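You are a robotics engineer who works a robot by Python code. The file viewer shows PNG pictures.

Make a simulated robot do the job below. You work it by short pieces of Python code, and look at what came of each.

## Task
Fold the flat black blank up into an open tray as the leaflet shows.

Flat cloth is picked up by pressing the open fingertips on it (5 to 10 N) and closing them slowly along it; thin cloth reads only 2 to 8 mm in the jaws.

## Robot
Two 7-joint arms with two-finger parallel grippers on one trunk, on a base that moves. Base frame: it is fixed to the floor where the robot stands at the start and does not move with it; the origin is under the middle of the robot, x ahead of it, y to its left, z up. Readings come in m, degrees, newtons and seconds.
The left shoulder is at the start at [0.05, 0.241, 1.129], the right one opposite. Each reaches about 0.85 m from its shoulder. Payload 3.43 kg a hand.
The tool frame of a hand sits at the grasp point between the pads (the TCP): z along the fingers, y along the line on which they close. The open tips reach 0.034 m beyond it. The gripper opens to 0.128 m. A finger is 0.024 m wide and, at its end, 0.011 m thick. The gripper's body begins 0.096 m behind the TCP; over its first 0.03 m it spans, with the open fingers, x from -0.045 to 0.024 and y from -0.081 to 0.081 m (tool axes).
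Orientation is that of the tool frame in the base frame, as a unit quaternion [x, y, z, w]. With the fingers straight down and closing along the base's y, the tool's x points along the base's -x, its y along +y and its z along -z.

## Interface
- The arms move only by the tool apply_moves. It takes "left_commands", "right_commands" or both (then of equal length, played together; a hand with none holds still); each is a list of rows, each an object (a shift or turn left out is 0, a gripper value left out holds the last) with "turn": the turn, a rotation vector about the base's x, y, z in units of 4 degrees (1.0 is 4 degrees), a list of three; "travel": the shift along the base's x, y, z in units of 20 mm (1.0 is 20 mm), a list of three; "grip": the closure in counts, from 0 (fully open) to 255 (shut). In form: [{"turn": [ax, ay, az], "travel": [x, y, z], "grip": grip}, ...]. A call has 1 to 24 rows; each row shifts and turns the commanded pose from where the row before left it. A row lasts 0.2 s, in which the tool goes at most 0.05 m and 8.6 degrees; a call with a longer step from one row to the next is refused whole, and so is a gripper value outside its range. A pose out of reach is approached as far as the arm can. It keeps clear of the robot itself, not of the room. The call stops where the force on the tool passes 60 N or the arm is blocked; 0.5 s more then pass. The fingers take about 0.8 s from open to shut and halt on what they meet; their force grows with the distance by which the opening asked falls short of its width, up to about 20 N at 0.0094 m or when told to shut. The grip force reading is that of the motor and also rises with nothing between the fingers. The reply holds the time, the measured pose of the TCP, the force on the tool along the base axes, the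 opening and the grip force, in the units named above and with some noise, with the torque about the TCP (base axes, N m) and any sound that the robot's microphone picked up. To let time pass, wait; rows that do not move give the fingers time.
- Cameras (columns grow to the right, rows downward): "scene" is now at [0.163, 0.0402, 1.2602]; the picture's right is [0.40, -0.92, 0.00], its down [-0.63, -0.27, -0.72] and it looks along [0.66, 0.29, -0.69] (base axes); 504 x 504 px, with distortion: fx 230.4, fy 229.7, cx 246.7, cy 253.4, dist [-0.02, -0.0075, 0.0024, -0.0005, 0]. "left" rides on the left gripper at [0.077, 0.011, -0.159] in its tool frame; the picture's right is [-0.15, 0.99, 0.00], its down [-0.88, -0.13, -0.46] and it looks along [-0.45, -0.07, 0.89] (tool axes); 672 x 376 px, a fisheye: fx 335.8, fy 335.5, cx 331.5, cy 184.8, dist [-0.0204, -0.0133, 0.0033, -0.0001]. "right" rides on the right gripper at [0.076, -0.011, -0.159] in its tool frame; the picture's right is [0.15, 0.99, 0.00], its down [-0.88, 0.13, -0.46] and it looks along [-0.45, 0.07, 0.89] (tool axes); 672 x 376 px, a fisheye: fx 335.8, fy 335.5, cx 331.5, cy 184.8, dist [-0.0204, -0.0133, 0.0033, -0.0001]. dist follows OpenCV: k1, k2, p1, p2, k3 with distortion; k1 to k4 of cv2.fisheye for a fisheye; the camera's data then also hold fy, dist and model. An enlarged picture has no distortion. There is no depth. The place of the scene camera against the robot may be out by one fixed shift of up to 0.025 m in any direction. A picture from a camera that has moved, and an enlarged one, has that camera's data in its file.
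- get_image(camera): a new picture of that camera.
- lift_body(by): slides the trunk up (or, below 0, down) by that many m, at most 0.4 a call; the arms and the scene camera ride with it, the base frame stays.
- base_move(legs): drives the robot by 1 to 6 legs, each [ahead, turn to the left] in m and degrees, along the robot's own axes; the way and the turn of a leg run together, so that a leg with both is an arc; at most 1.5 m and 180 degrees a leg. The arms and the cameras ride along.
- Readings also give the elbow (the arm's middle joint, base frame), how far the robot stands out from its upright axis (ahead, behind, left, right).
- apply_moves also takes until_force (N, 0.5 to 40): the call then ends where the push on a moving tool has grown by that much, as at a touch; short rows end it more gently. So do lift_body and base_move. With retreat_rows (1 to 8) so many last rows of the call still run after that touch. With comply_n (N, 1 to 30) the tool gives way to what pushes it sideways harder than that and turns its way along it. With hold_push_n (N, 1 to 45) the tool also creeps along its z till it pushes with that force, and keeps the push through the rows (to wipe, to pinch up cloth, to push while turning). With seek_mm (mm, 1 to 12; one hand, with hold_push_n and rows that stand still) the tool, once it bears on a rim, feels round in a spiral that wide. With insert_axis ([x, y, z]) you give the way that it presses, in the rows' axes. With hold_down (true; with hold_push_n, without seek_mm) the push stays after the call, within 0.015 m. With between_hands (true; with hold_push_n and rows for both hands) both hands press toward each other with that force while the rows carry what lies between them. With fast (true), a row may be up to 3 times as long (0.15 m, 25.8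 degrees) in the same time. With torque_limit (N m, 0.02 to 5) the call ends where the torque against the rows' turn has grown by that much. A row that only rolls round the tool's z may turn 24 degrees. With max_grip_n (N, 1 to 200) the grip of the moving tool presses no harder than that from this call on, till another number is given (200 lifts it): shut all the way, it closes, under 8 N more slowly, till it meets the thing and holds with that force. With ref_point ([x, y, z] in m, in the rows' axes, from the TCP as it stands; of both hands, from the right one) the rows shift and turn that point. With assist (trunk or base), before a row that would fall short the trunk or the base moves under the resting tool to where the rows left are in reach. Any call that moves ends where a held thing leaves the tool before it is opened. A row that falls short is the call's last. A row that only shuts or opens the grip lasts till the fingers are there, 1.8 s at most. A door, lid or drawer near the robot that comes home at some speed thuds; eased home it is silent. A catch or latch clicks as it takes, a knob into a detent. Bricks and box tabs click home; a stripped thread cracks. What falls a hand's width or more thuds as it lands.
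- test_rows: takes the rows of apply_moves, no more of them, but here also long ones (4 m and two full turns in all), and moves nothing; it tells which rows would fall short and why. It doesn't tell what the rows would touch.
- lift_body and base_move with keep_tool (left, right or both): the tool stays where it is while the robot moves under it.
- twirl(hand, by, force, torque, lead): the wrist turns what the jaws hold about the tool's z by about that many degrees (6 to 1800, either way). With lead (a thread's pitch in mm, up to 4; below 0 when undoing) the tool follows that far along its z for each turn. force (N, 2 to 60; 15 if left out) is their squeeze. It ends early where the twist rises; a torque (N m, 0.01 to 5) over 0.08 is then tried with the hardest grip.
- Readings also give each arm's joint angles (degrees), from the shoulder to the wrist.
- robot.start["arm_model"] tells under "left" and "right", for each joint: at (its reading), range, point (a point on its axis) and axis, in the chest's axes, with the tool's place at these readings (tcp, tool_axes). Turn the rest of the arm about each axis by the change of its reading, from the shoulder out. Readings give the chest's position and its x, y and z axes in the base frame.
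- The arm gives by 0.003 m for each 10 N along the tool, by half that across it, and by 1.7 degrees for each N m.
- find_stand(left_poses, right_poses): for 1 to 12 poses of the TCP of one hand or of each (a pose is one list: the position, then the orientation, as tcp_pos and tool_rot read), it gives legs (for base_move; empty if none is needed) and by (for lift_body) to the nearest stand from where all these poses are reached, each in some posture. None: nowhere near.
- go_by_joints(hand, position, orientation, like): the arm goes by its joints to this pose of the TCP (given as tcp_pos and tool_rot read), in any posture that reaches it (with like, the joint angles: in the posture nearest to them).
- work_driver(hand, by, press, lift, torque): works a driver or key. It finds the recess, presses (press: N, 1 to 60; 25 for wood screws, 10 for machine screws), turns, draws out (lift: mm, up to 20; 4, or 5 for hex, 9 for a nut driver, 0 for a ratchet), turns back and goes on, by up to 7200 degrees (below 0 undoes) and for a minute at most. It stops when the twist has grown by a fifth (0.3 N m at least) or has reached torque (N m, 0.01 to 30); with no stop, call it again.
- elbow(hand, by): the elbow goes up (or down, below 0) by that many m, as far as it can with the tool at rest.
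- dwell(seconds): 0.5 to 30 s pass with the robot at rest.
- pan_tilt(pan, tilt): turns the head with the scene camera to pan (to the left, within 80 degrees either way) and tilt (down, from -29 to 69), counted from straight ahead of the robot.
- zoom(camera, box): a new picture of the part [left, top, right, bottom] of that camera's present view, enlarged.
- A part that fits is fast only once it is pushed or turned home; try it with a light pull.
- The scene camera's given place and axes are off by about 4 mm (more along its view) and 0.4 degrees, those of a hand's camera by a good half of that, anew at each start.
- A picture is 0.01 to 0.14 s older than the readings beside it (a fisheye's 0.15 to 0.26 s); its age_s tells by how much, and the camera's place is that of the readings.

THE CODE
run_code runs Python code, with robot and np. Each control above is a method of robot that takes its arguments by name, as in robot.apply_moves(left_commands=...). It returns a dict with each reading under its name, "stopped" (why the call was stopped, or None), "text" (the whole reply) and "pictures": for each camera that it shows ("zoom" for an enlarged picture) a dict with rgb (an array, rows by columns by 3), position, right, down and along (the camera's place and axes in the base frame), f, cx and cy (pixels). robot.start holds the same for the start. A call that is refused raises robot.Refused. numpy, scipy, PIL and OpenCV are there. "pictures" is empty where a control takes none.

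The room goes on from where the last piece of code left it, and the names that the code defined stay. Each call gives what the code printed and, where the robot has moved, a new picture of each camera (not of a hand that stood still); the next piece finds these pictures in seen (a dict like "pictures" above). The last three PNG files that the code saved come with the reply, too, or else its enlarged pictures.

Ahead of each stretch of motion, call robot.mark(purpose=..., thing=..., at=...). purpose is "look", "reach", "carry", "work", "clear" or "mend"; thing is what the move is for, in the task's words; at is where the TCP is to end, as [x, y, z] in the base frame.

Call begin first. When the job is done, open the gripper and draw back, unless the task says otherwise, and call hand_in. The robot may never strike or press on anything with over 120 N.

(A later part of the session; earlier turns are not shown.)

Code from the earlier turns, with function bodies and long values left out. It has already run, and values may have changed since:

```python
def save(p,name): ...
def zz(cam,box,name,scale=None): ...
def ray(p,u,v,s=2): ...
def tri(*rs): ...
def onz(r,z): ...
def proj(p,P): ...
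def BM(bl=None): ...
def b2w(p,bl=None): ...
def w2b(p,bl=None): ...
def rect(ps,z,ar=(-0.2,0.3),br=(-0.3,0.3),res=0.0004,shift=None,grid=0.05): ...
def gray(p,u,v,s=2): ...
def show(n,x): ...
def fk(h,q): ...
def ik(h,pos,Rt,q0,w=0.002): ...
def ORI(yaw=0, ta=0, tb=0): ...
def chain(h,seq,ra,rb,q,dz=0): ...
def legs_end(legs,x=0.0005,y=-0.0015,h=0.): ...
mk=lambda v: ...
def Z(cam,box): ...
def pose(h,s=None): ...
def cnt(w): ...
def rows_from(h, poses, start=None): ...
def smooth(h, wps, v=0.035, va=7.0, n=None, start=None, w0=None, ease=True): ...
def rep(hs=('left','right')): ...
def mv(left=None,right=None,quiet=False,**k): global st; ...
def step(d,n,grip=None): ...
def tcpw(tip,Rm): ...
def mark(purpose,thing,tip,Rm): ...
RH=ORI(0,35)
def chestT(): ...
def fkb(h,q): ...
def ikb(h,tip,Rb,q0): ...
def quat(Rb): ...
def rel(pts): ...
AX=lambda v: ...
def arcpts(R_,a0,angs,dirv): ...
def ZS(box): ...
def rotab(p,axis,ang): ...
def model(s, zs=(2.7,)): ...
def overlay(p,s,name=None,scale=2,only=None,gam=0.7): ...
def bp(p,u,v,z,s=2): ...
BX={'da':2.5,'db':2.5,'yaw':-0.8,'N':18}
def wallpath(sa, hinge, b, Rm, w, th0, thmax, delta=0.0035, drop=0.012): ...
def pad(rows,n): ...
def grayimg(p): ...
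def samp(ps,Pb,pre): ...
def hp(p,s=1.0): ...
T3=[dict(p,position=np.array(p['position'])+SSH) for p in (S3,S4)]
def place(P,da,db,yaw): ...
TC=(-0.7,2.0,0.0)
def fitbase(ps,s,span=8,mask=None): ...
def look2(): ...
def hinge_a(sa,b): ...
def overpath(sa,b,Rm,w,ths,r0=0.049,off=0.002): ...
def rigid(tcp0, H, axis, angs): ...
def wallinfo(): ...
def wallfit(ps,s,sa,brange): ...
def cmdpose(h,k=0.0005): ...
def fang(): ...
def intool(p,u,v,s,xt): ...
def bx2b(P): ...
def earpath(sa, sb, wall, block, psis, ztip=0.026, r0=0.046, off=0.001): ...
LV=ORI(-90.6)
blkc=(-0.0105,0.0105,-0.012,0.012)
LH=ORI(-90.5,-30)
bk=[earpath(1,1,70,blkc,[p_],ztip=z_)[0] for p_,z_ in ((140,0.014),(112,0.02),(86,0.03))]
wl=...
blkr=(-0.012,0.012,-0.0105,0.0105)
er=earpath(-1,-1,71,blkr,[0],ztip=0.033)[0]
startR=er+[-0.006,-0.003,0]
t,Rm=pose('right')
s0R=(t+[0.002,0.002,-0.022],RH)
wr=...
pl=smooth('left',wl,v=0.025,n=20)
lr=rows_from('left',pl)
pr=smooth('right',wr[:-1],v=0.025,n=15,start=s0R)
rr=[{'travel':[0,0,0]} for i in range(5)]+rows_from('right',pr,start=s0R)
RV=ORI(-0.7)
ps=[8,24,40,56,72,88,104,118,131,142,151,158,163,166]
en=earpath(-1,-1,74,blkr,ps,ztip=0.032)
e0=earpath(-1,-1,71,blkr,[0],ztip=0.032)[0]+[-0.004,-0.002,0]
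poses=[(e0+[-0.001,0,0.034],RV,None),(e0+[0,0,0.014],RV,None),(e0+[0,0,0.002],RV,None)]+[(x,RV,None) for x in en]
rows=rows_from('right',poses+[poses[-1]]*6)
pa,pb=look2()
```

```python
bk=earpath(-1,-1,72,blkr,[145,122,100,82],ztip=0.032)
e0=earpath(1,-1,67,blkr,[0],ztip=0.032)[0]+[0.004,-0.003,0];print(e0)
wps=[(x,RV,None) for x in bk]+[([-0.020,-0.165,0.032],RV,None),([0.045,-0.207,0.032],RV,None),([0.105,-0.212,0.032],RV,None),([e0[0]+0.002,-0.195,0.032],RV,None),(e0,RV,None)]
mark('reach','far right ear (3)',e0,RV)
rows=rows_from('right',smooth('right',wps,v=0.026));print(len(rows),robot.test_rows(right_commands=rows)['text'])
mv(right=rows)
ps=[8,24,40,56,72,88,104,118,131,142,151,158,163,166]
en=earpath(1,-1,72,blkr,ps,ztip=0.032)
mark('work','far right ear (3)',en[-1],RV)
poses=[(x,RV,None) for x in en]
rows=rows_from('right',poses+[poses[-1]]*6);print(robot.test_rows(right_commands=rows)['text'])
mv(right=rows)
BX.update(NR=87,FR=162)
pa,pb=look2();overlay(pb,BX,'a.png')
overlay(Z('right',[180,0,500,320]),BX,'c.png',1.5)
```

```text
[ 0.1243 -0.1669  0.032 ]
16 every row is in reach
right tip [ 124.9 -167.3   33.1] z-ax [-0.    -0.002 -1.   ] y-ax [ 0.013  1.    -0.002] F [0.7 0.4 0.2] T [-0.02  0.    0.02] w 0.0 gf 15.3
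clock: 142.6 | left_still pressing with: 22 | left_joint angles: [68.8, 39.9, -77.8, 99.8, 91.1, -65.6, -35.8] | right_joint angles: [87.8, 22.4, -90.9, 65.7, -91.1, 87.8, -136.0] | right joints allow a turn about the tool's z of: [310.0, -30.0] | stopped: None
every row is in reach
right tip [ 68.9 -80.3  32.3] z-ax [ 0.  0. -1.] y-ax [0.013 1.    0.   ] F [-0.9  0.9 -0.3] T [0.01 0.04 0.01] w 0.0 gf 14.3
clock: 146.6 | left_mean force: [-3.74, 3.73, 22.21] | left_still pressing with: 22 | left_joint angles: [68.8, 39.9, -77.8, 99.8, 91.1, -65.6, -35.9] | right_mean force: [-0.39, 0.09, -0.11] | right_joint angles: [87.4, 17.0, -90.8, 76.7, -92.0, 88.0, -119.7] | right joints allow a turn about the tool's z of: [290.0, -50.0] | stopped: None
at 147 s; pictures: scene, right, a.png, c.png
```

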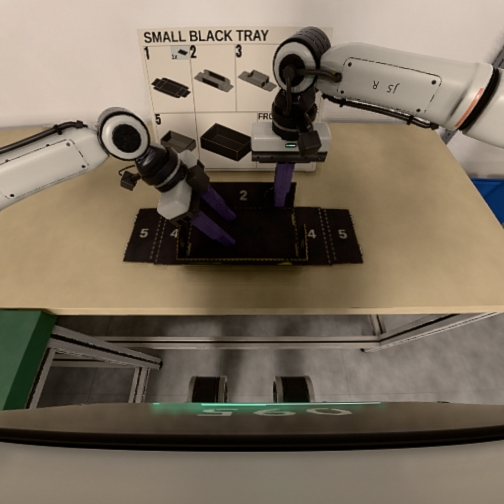

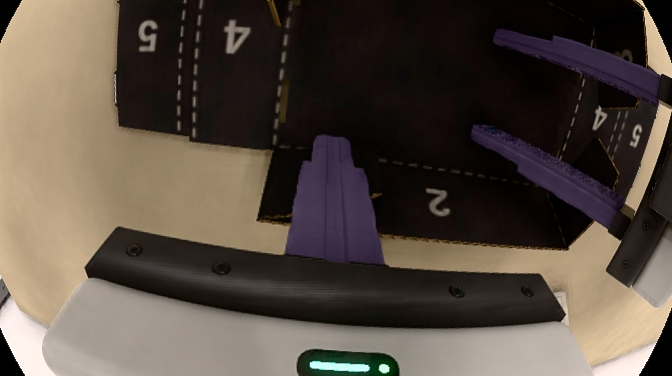

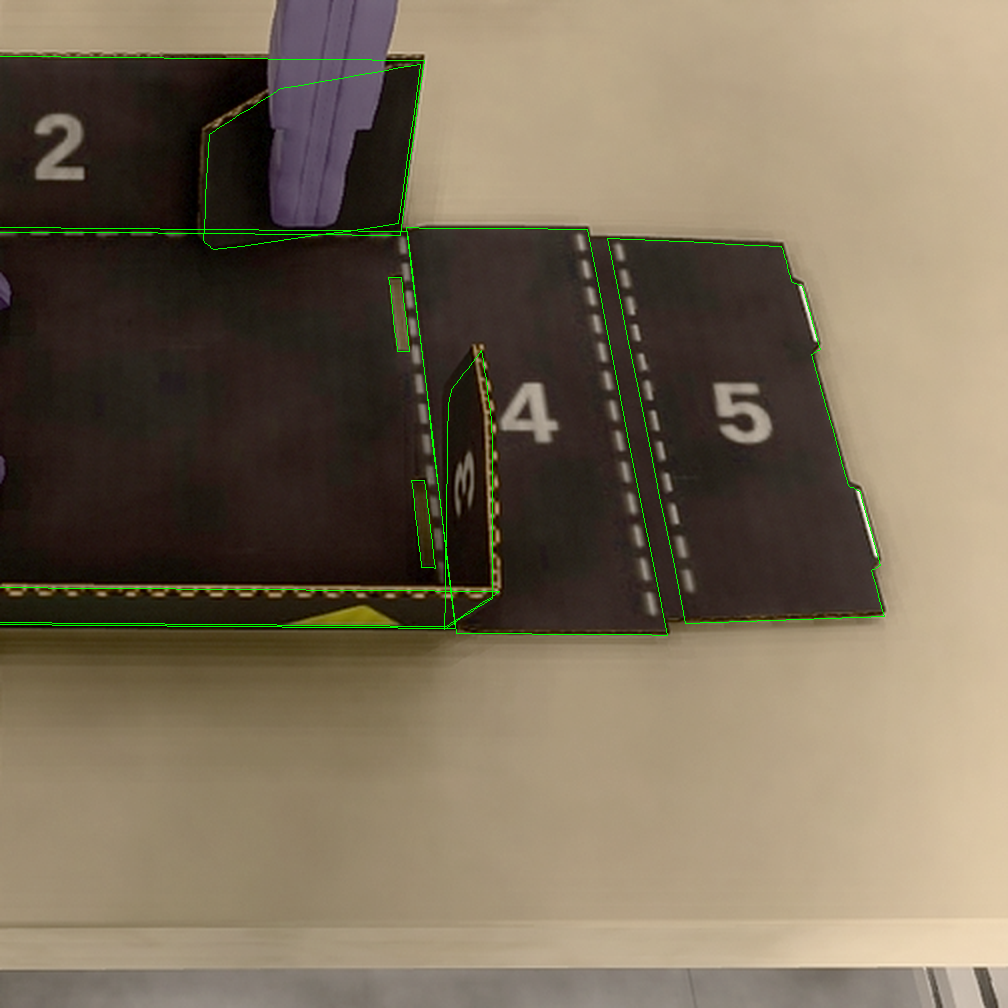

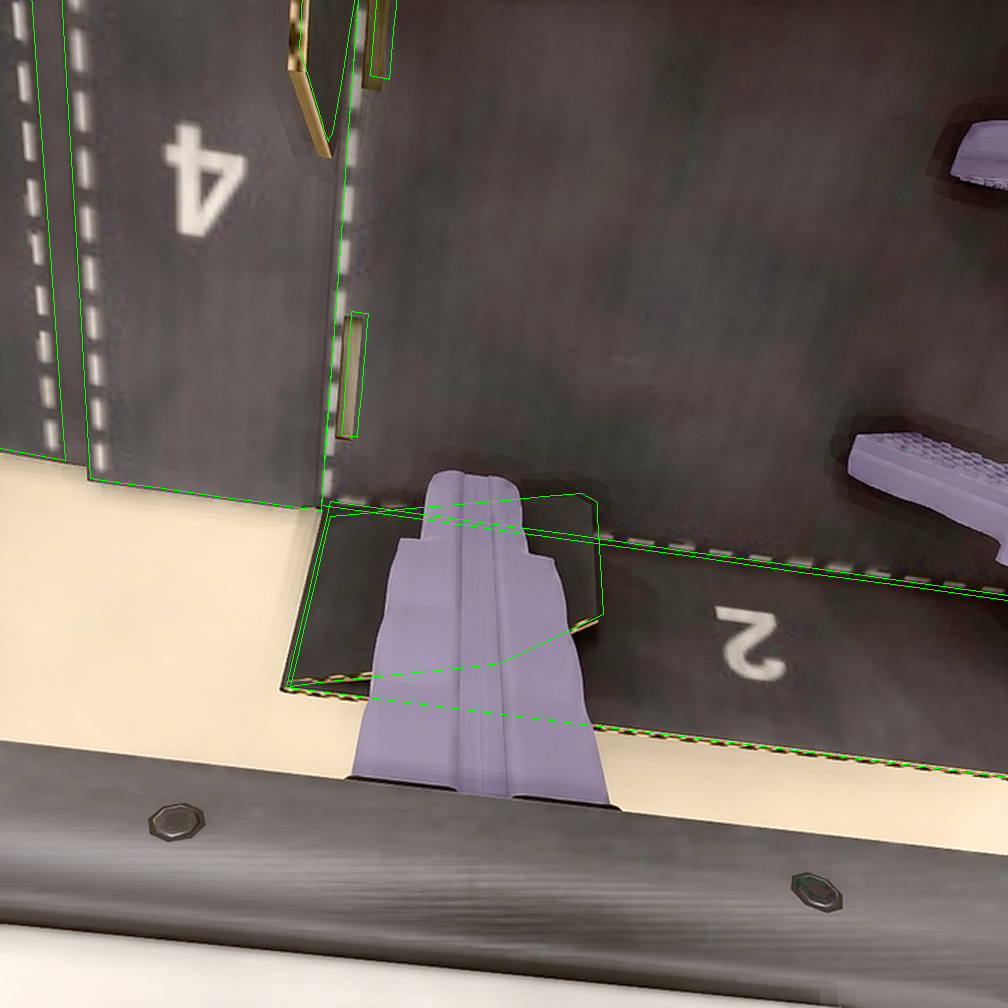

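```python
RE=ORI(-0.7,3.2);WE=0.080
edge=bx2b([0,-0.252,0]);print(edge)
tg=np.array([edge[0],edge[1]-0.003+WE/2,0.009])
bk=earpath(1,-1,70,blkr,[145,122,100,82],ztip=0.032)
wps=[(x,RV,0.0) for x in bk]+[([0.040,-0.172,0.030],RV,0.02),([0.012,-0.203,0.024],RE,0.07),(tg,RE,WE)]
mark('reach','right end wall (4)',tg-[0,0,0.006],RE)
rows=rows_from('right',smooth('right',wps,v=0.022));print(len(rows),robot.test_rows(right_commands=rows)['text'])
mv(right=rows)
mv(right=step([0,0,-0.014],8),until_force=3.5)
BX.update(FR=87)
pa,pb=look2();print(fitbase([pa,pb],BX,4),BX);overlay(pb,BX,'a.png')
zz('right',[210,80,330,200],'b.png',1.5)
```

```text
[ 0.0036 -0.2491  0.    ]
12 every row is in reach
right tip [   5.  -212.6    9.4] z-ax [-0.002  0.06  -0.998] y-ax [0.007 0.998 0.06 ] F [0.  0.2 0.6] T [-0.01  0.02  0.02] w 0.0801 gf 0.0
clock: 149.4 | left_still pressing with: 22 | left_joint angles: [69.3, 40.0, -77.5, 100.1, 91.5, -66.2, -35.5] | right_joint angles: [86.0, 46.7, -92.8, 103.6, -92.0, 82.3, -122.8] | right joints allow a turn about the tool's z of: [290.0, -50.0] | stopped: None
right tip [   5.3 -212.8    3.3] z-ax [-0.     0.058 -0.998] y-ax [0.009 0.998 0.058] F [-1.2 -0.3  0.2] T [-0.01  0.01 -0.02] w 0.0801 gf 0.0
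clock: 150.8 | left_still pressing with: 22 | left_joint angles: [69.3, 40.0, -77.5, 100.1, 91.5, -66.2, -35.5] | right_joint angles: [85.6, 46.5, -92.9, 103.4, -92.4, 82.1, -122.7] | right joints allow a turn about the tool's z of: [290.0, -50.0] | stopped in row 5 (right hand): the force on the tool changed by as much as was asked; the commanded pose now lies on the row's line, as far along as the tool got | stopped: stopped in row 5 (right hand): the force on the tool changed by as much as was asked; the commanded pose now lies on the row's line, as far along as the tool got
0.5242745334227129 {'da': np.float64(7.3), 'db': np.float64(2.7), 'yaw': np.float64(-0.69), 'N': 71, 'F': 67, 'FL': 88, 'NL': 88, 'NR': 87, 'FR': 87}
at 151 s; pictures: scene, right, a.png, b.png
```

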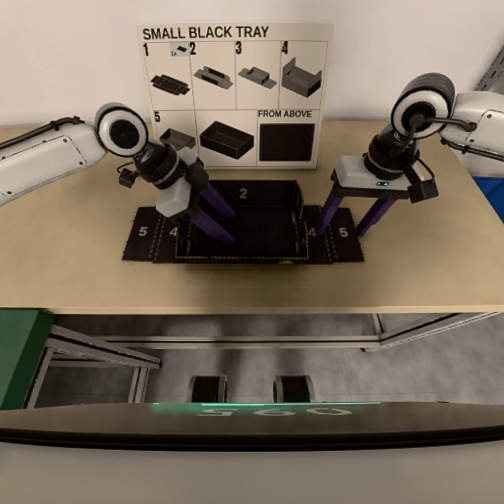

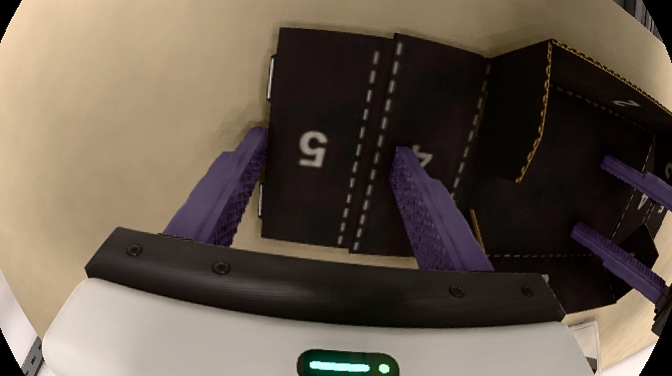

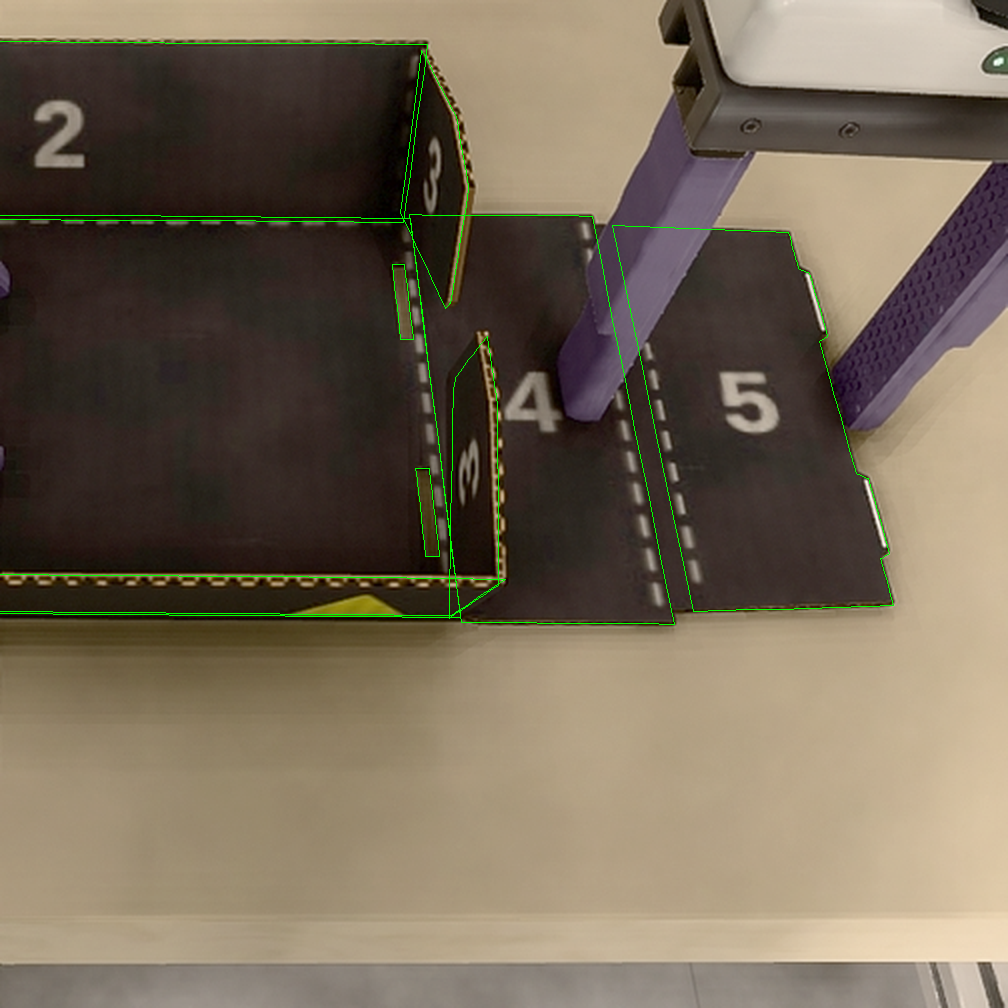

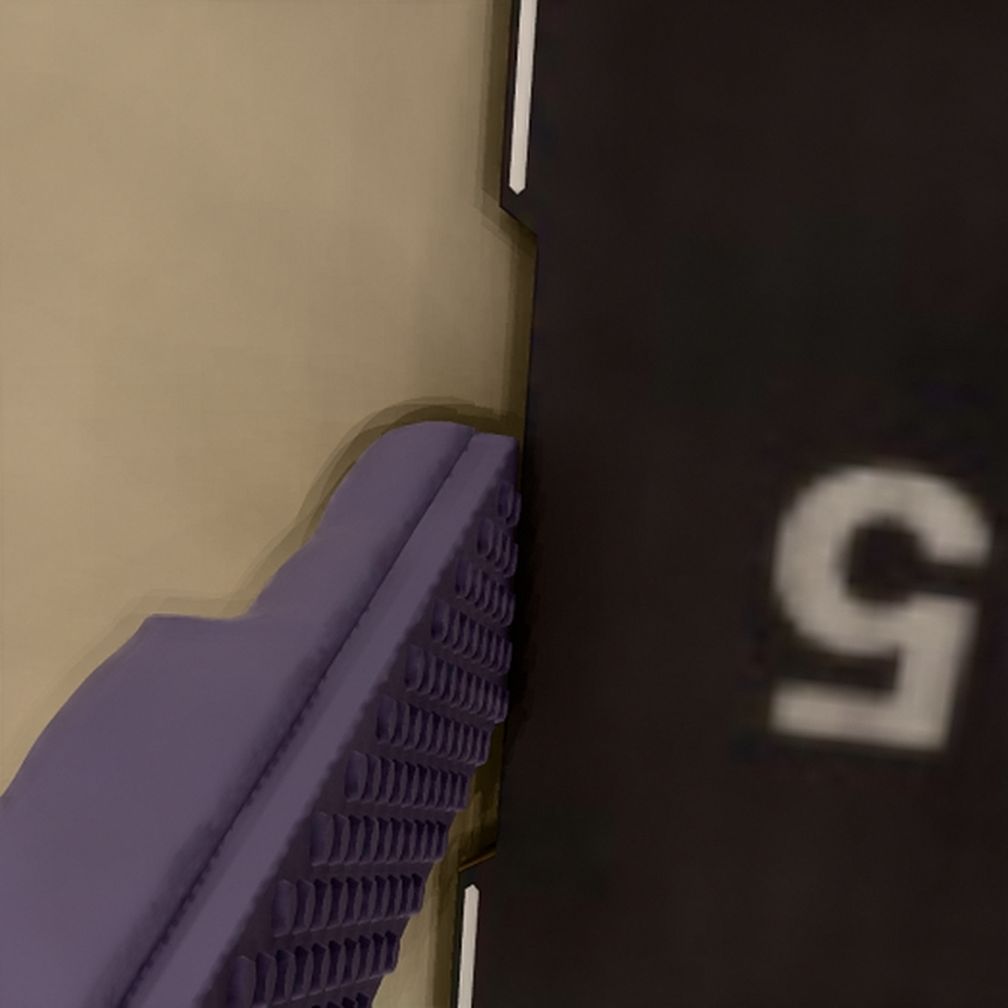

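```python
def endfit(sb,hs=np.arange(-2,14,0.5)):
    ps=[ZS([300,190,380,270])] if sb<0 else [ZS([110,190,190,270])]
    a_,b_=np.meshgrid(np.arange(-82,82,0.6),np.arange(232,260,0.5),indexing='ij')
    P=np.c_[a_.ravel(),sb*b_.ravel(),np.full(a_.size,2.7)]/1000
    V=samp(T3,place(P,*TC),[hp(p) for p in T3]);V-=V.mean();pre=[hp(p) for p in ps]
    out=[samp(ps,place(P+[0,0,h/1000],BX['da'],BX['db'],BX['yaw']),pre)@V/(V@V) for h in hs]
    i=int(np.argmax(out));return float(hs[i]),round(float(out[i]),2)
print(endfit(-1))
mark('work','right end wall (4)',[0.005,-0.211,0.013],RE)
mv(right=step([0,0,0],3),hold_push_n=3.5,insert_axis=AX([0,1,0]))
mv(right=rel([[0,0.0005,0.003],[0,0.0008,0.007],[0,0.0012,0.011]]));print(endfit(-1))
```

```text
(0.0, 0.6)
right tip [   4.2 -209.6    4.1] z-ax [-0.002  0.06  -0.998] y-ax [0.009 0.998 0.06 ] F [ 0.2 -0.1  1.3] T [-0.03  0.04  0.03] w 0.0802 gf 0.3
clock: 151.6 | left_mean force: [-3.4, 3.63, 22.03] | left_still pressing with: 22 | left_joint angles: [69.3, 40.0, -77.5, 100.1, 91.5, -66.2, -35.5] | right_mean force: [0.38, -0.92, 0.66] | right_joint angles: [85.6, 46.0, -92.9, 103.4, -92.4, 82.1, -122.2] | right joints allow a turn about the tool's z of: [290.0, -50.0] | stopped: None
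right tip [   3.9 -207.4   15.6] z-ax [-0.002  0.06  -0.998] y-ax [0.007 0.998 0.06 ] F [-0.3 -1.1 -0.1] T [-0.01  0.01 -0.03] w 0.0801 gf 0.0
clock: 152.5 | left_still pressing with: 22 | left_joint angles: [69.3, 40.0, -77.5, 100.1, 91.5, -66.2, -35.5] | right_joint angles: [86.6, 46.0, -92.1, 103.7, -91.4, 83.2, -122.0] | right joints allow a turn about the tool's z of: [290.0, -50.0] | stopped: None
(0.0, 0.7)
at 153 s; pictures: scene, right, 271_zoom.png, 274_zoom.png
```

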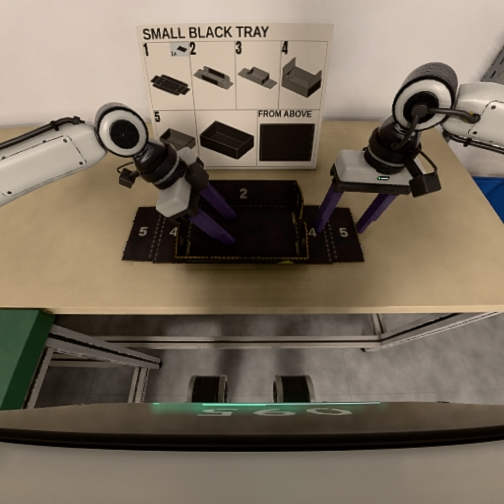

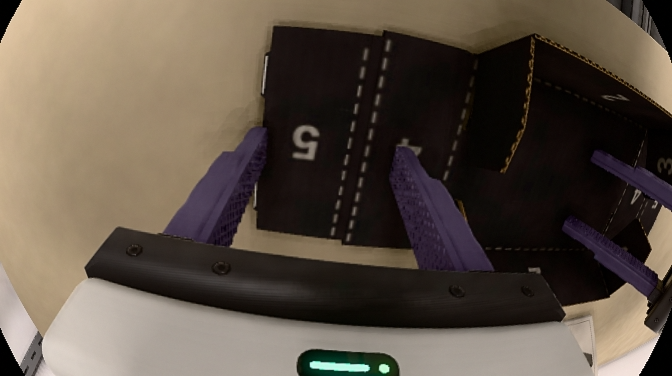

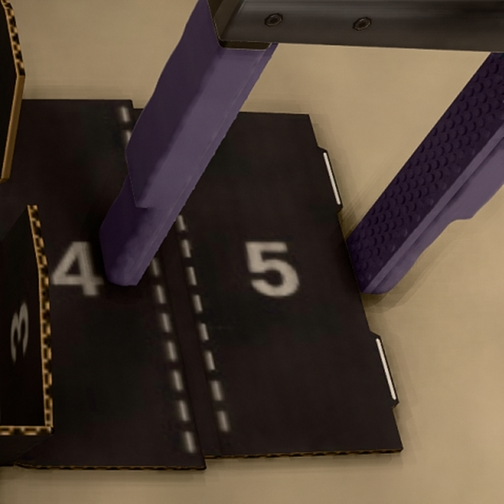

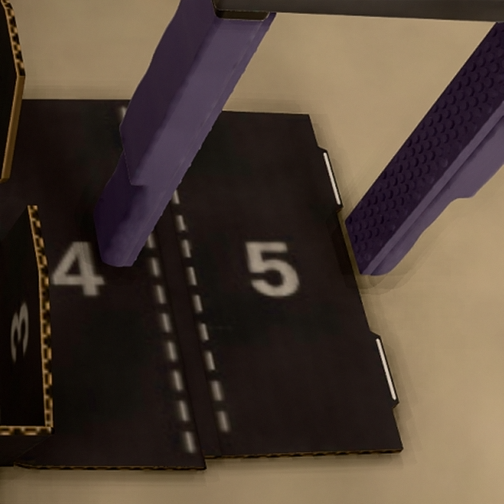

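```python
mark('mend','right end wall (4)',[0.004,-0.2165,0.002],RE)
mv(right=rows_from('right',smooth('right',[([0.004,-0.2165,0.008],RE,None)],v=0.01)))
mv(right=step([0,0,-0.014],8),until_force=3.5)
zz('right',[210,80,330,200],'b.png',1.5)
```

```text
right tip [   4.6 -215.2    7.9] z-ax [ 0.002  0.052 -0.999] y-ax [0.015 0.999 0.052] F [0.3 0.4 0.7] T [0.01 0.03 0.01] w 0.0801 gf 0.2
clock: 153.6 | left_still pressing with: 22 | left_joint angles: [69.3, 40.0, -77.5, 100.1, 91.5, -66.2, -35.5] | right_joint angles: [85.9, 47.1, -92.7, 104.0, -92.5, 82.7, -122.3] | right joints allow a turn about the tool's z of: [290.0, -50.0] | stopped: None
right tip [   4.2 -216.6    2.3] z-ax [ 0.001  0.05  -0.999] y-ax [0.015 0.999 0.05 ] F [-0.  -0.2  0.7] T [-0.03  0.01  0.02] w 0.0801 gf 0.1
clock: 155.3 | left_still pressing with: 22 | left_joint angles: [69.3, 40.0, -77.5, 100.1, 91.5, -66.2, -35.5] | right_joint angles: [85.2, 46.9, -92.9, 103.7, -93.2, 82.1, -122.3] | right joints allow a turn about the tool's z of: [290.0, -50.0] | stopped in row 6 (right hand): the force on the tool changed by as much as was asked; the commanded pose now lies on the row's line, as far along as the tool got | stopped: stopped in row 6 (right hand): the force on the tool changed by as much as was asked; the commanded pose now lies on the row's line, as far along as the tool got
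at 155 s; pictures: scene, right, b.png
```

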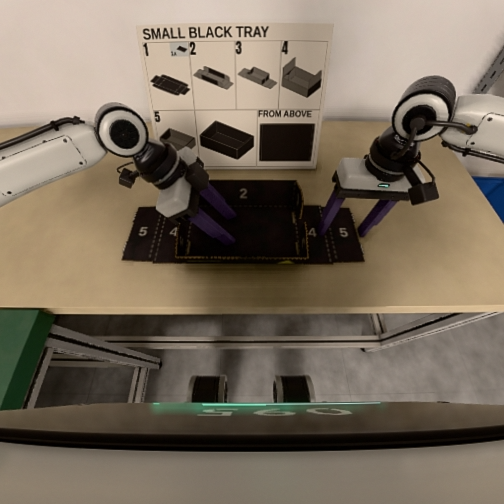

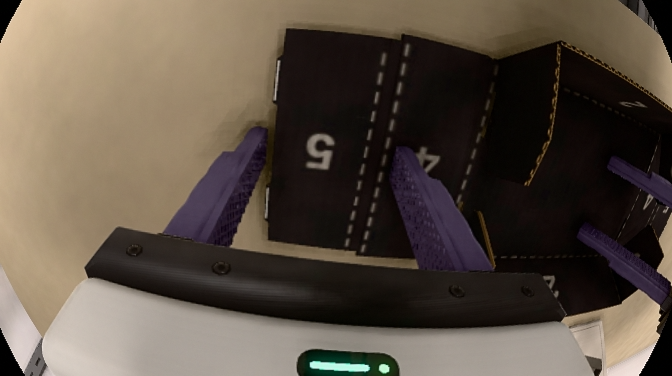

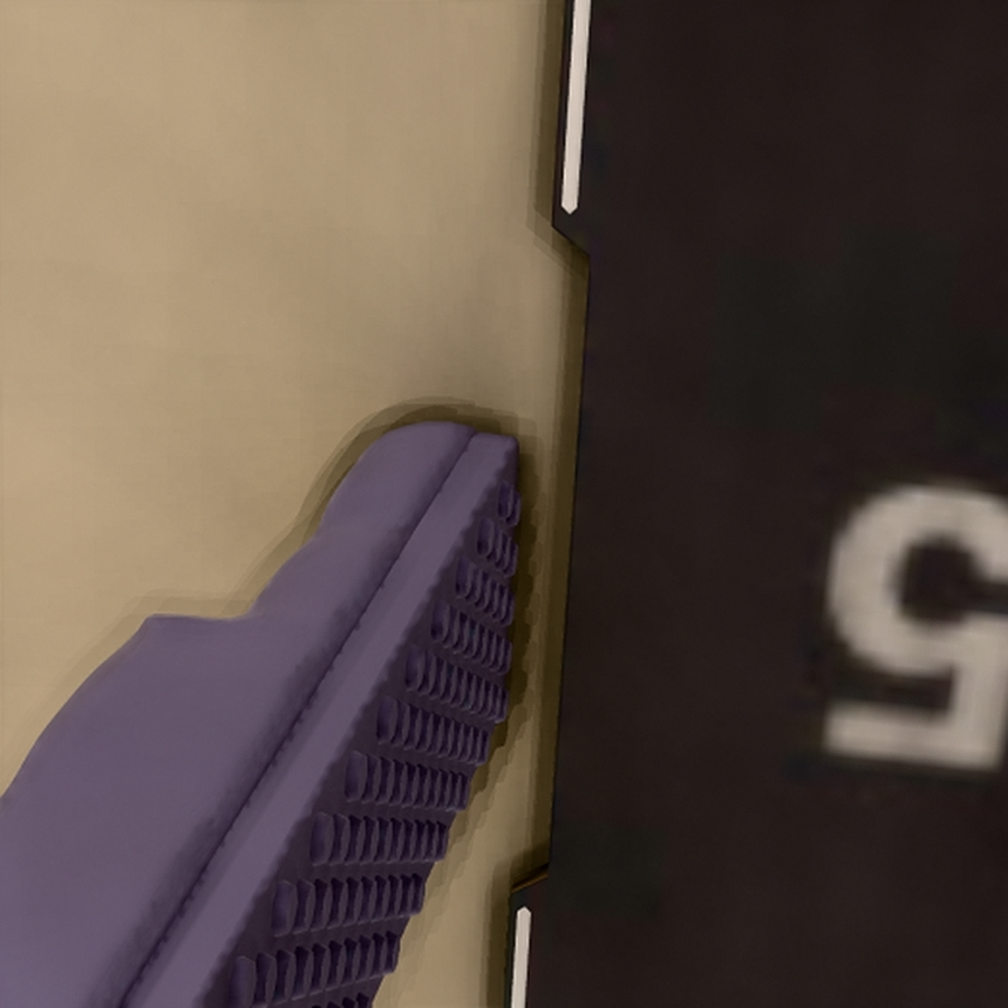

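```python
mark('work','right end wall (4)',[0.004,-0.211,0.012],RE)
mv(right=rel([[0,0,-0.002],[0,0.002,-0.0025],[0,0.0045,-0.003],[0,0.007,-0.003],[0,0.007,-0.003],[0,0.007,-0.003]]))
zz('right',[210,80,330,200],'a.png',1.5)
mv(right=rel([[0,0,0.004],[0,0.0002,0.008],[0,0.0006,0.012]]));print(endfit(-1))
zz('right',[210,80,330,200],'b.png',1.5)
```

```text
right tip [   3.6 -213.4    1.1] z-ax [ 0.002  0.034 -0.999] y-ax [0.019 0.999 0.034] F [-0.6 -5.2  4.5] T [-0.41  0.07  0.01] w 0.0811 gf 2.4
clock: 156.5 | left_mean force: [-2.47, 3.69, 21.68] | left_still pressing with: 22 | left_joint angles: [69.3, 40.0, -77.5, 100.1, 91.5, -66.2, -35.6] | right_mean force: [0.37, -4.96, 5.04] | right_joint angles: [85.3, 45.5, -93.1, 103.3, -93.7, 82.8, -121.2] | right joints allow a turn about the tool's z of: [290.0, -50.0] | stopped: None
right tip [   5.3 -212.6   10.4] z-ax [ 0.003  0.042 -0.999] y-ax [0.017 0.999 0.042] F [ 0.8 -5.   0. ] T [-0.17  0.    0.06] w 0.0811 gf 2.9
clock: 157.5 | left_still pressing with: 22 | left_joint angles: [69.3, 40.0, -77.5, 100.1, 91.5, -66.2, -35.5] | right_joint angles: [86.0, 45.9, -92.4, 103.7, -92.7, 83.5, -121.3] | right joints allow a turn about the tool's z of: [290.0, -50.0] | stopped: None
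(8.0, 0.51)
at 158 s; pictures: scene, right, a.png, b.png
```

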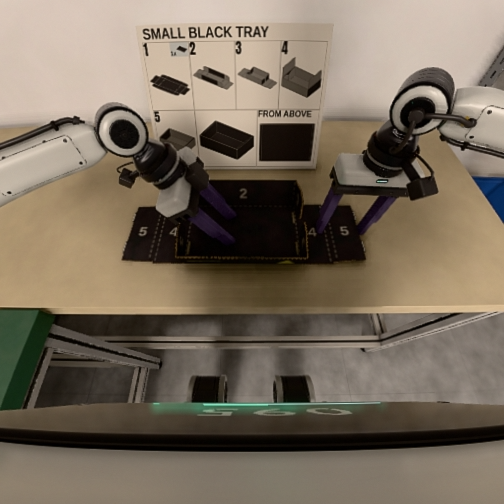

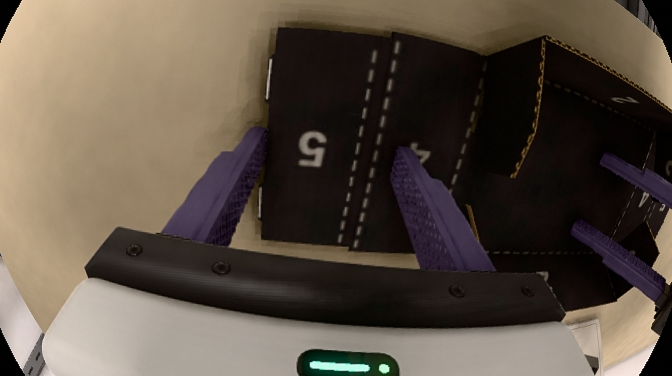

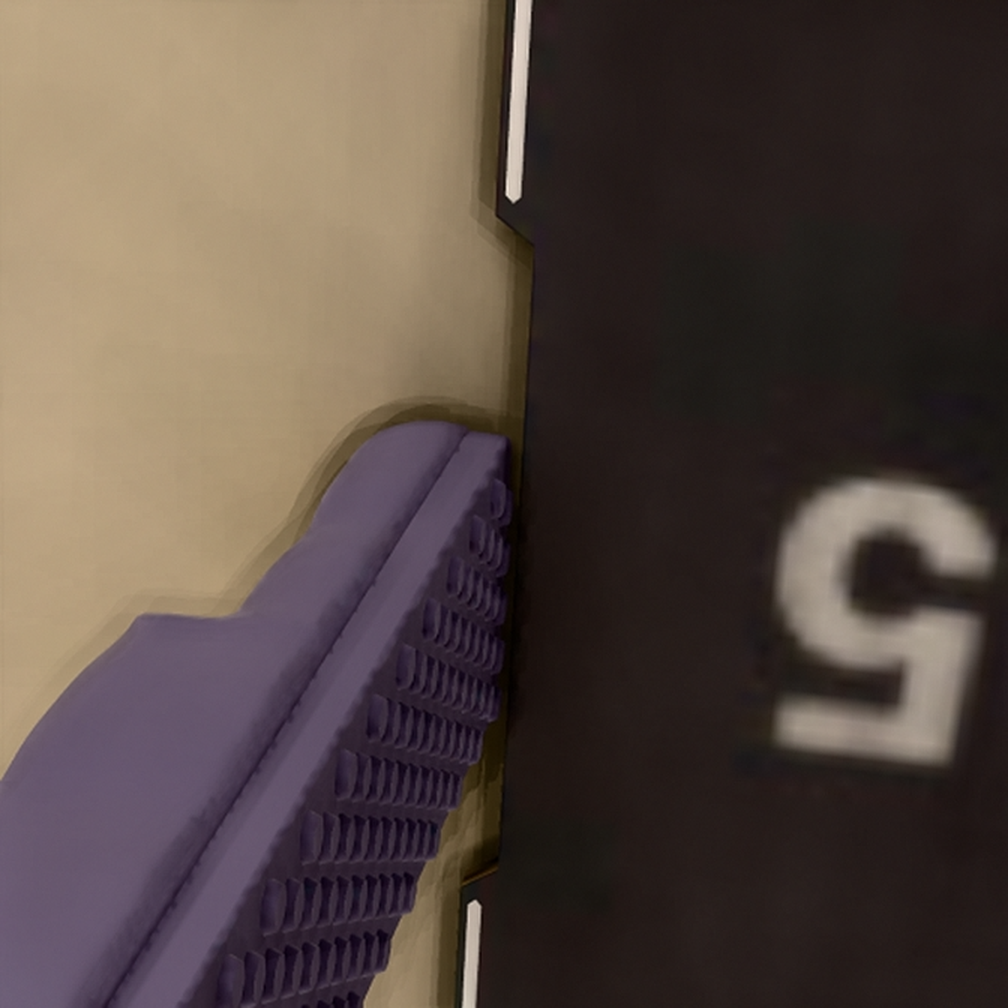

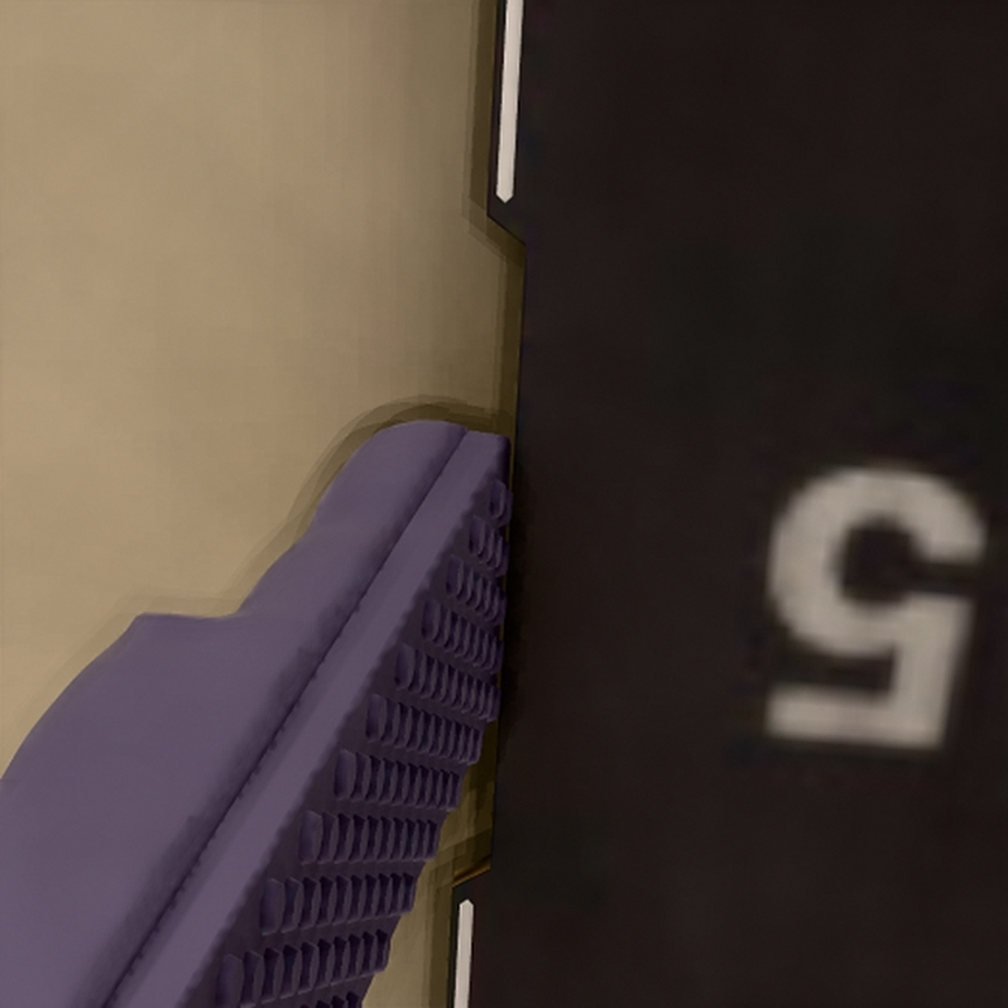

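```python
mv(right=rel([[0,-0.0015,-0.001],[0,-0.003,-0.002],[0,-0.0048,-0.003]]));print(endfit(-1))
mv(right=step([0,0,-0.012],7),until_force=3.5);print(endfit(-1))
zz('right',[210,80,330,200],'b.png',1.5)
```

```text
right tip [   4.4 -212.9    8.3] z-ax [ 0.004  0.054 -0.999] y-ax [0.017 0.998 0.054] F [ 0.2 -0.6 -0.4] T [-0.   -0.06 -0.04] w 0.08 gf 0.2
clock: 158.5 | left_still pressing with: 22 | left_joint angles: [69.3, 40.0, -77.5, 100.1, 91.5, -66.2, -35.5] | right_joint angles: [85.6, 46.6, -92.3, 103.8, -92.7, 82.8, -121.9] | right joints allow a turn about the tool's z of: [290.0, -50.0] | stopped: None
(4.0, 0.48)
right tip [   5.1 -214.7    1.8] z-ax [ 0.002  0.052 -0.999] y-ax [0.019 0.998 0.052] F [-0.9 -0.3 -0.1] T [-0.02  0.05 -0.02] w 0.0801 gf 0.1
clock: 160.1 | left_still pressing with: 22 | left_joint angles: [69.3, 40.0, -77.5, 100.1, 91.5, -66.2, -35.5] | right_joint angles: [85.0, 46.4, -92.6, 103.5, -93.3, 82.3, -122.0] | right joints allow a turn about the tool's z of: [290.0, -50.0] | stopped in row 6 (right hand): the force on the tool changed by as much as was asked; the commanded pose now lies on the row's line, as far along as the tool got | stopped: stopped in row 6 (right hand): the force on the tool changed by as much as was asked; the commanded pose now lies on the row's line, as far along as the tool got
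(4.0, 0.43)
at 160 s; pictures: scene, right, b.png
```

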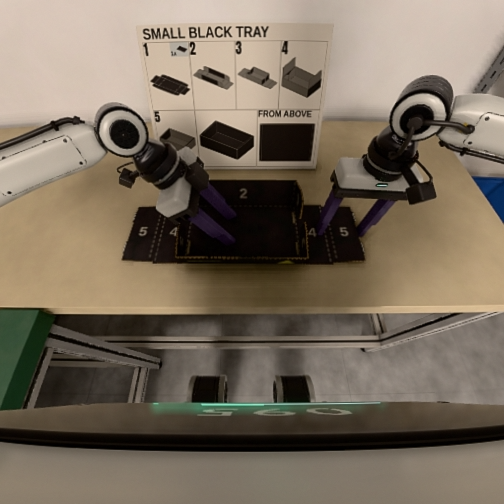

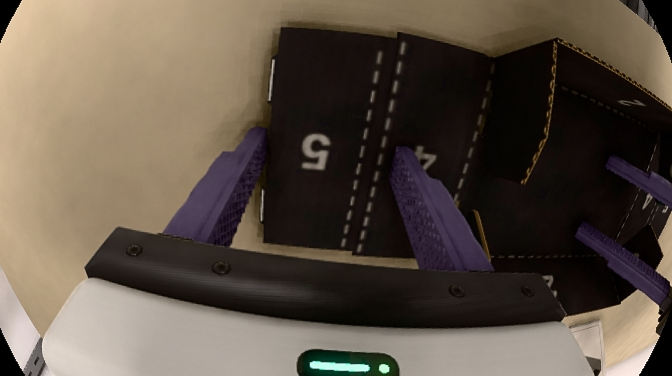

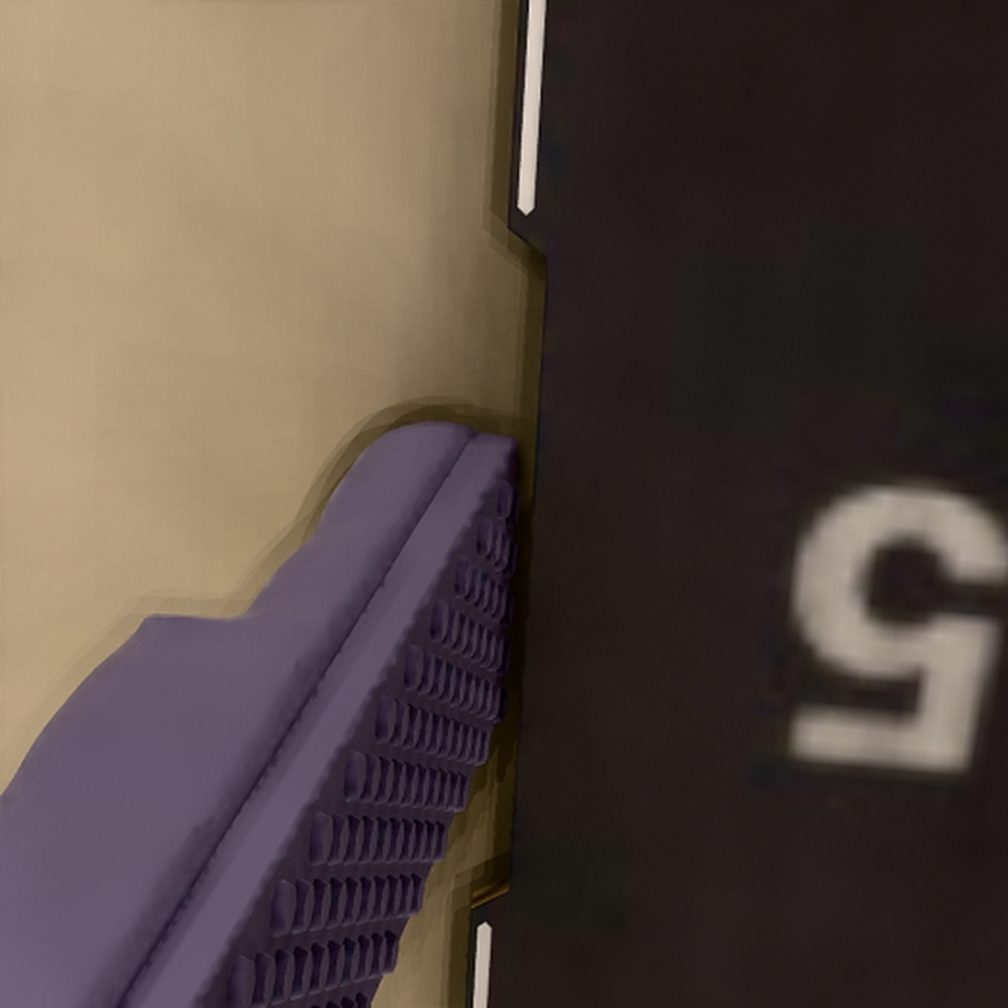

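```python
def endarc(sb,hb,a,Rm,w,ths,rad=0.126):
    yb=Rm[:,1]*np.sign(Rm[1,1])*(-sb);out=[]
    for th in ths:
        t=np.radians(th);z=rad*np.sin(t)-0.0045 if th<=48 else np.interp(th,[48,60,70,80,90],[rad*np.sin(np.radians(48))-0.0045,0.101,0.107,0.111,0.112])
        out.append((np.array([a,hb+sb*(rad*np.cos(t)+0.0011*np.sin(t)),z])+yb*w/2,Rm,None))
    return out
t,Rm=pose('right');RE2=ORI(-0.8,3.0)
wp=endarc(-1,-0.1225,0.0045,RE2,WE,[2,2.2,4,8,14,21,29,37,44])
wp[0]=(wp[0][0]+[0,-0.003,0],RE2,None)
mark('work','right end wall (4)',[0.005,-0.083,0.114],RE2)
mv(right=rows_from('right',wp))
BX.update({'4R':36,'sR':8,'5R':8})
pa,pb=look2();overlay(pb,BX,'a.png')
zz('right',[210,80,330,200],'b.png',1.5)
```

```text
right tip [   4.3 -175.2   84.7] z-ax [ 0.003  0.044 -0.999] y-ax [0.017 0.999 0.044] F [ 0.6 -4.3  2. ] T [-0.2 -0.   0. ] w 0.081 gf 1.5
clock: 162.4 | left_still pressing with: 22 | left_joint angles: [69.3, 40.0, -77.5, 100.1, 91.5, -66.2, -35.5] | right_joint angles: [92.6, 40.4, -87.3, 102.8, -85.9, 91.6, -116.6] | right joints allow a turn about the tool's z of: [290.0, -50.0] | stopped: None
at 162 s; pictures: scene, right, a.png, b.png
```

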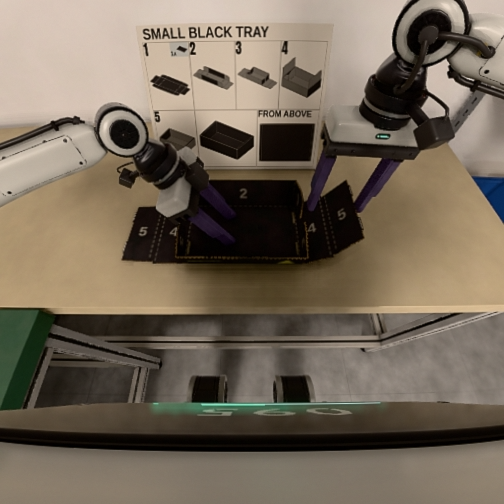

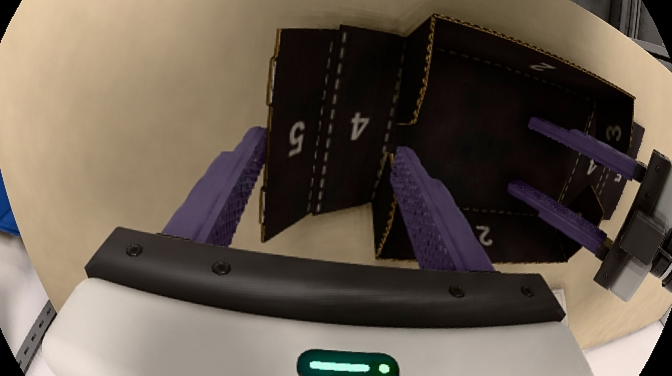

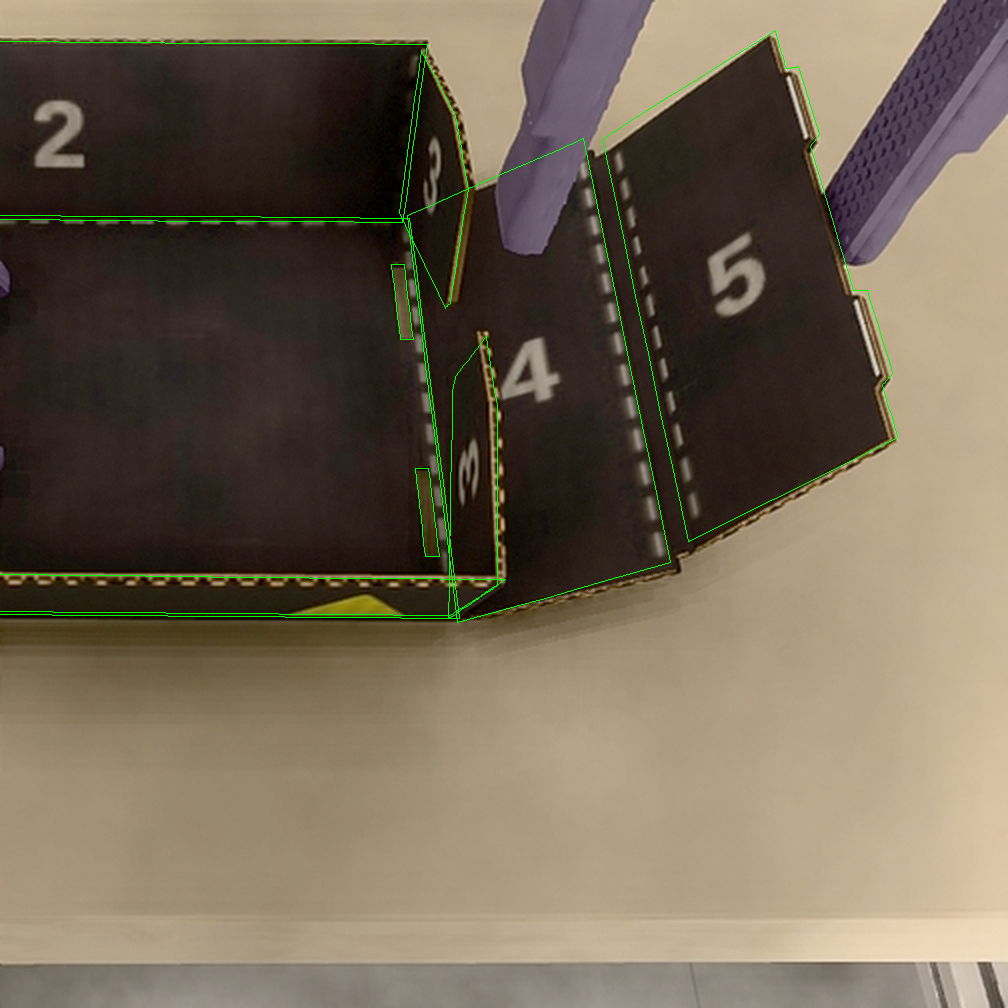

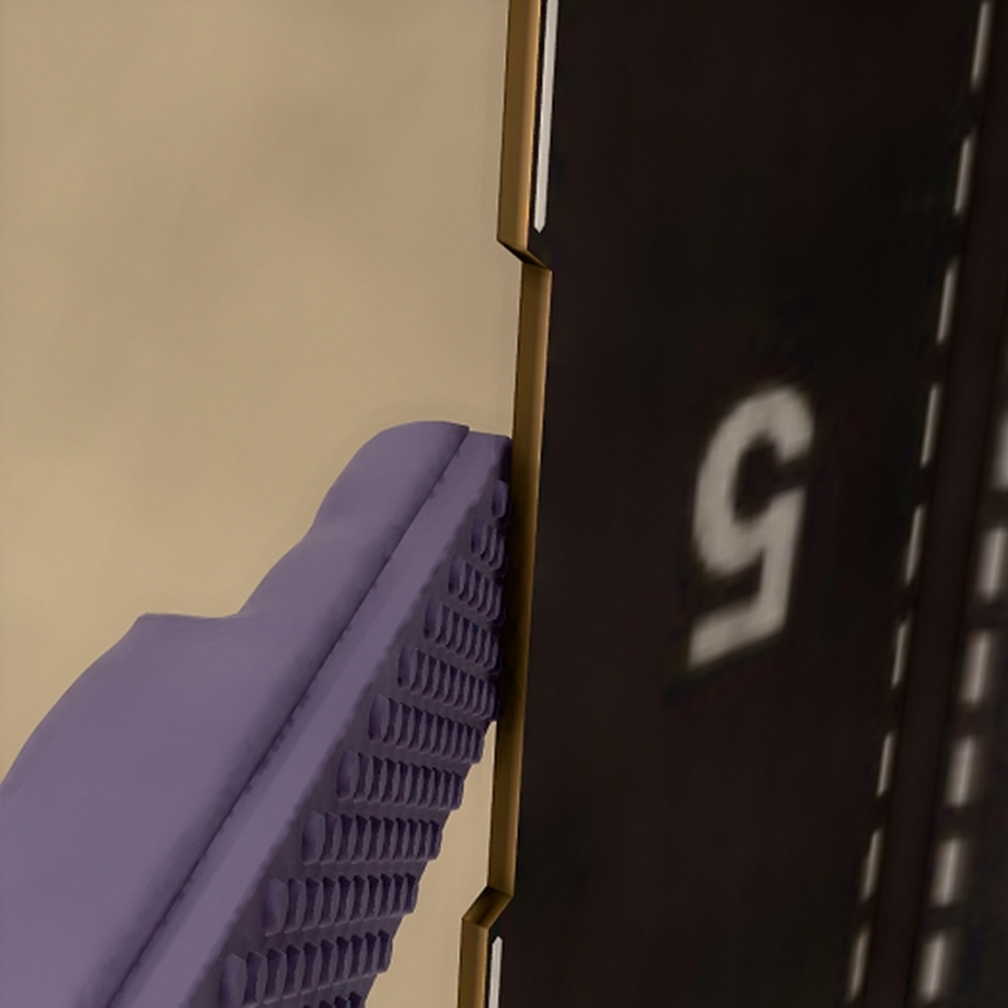

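```python
wp2=endarc(-1,-0.1225,0.0045,RE2,WE,[50,57,64,71,78,84,89,92])
mv(right=rows_from('right',wp2+[wp2[-1]]*2,start=(wp[-1][0],RE2)))
BX.update({'4R':86,'sR':6,'5R':6})
pa,pb=look2();overlay(pb,BX,'a.png')
overlay(Z('right',[200,0,520,320]),BX,'b.png',1.5)
```

```text
right tip [  4.5 -77.5 114.5] z-ax [ 0.004  0.056 -0.998] y-ax [0.009 0.998 0.056] F [ 0.7 -2.1 -0.6] T [-0.05 -0.01 -0.03] w 0.0801 gf 1.1
clock: 164.5 | left_mean force: [-3.29, 3.39, 21.97] | left_still pressing with: 22 | left_joint angles: [69.0, 39.9, -77.6, 99.9, 91.3, -65.9, -35.7] | right_mean force: [0.57, -0.58, 0.27] | right_joint angles: [95.4, 24.7, -86.2, 95.5, -83.6, 92.5, -108.4] | right joints allow a turn about the tool's z of: [280.0, -60.0] | stopped: None
at 165 s; pictures: scene, right, a.png, b.png
```

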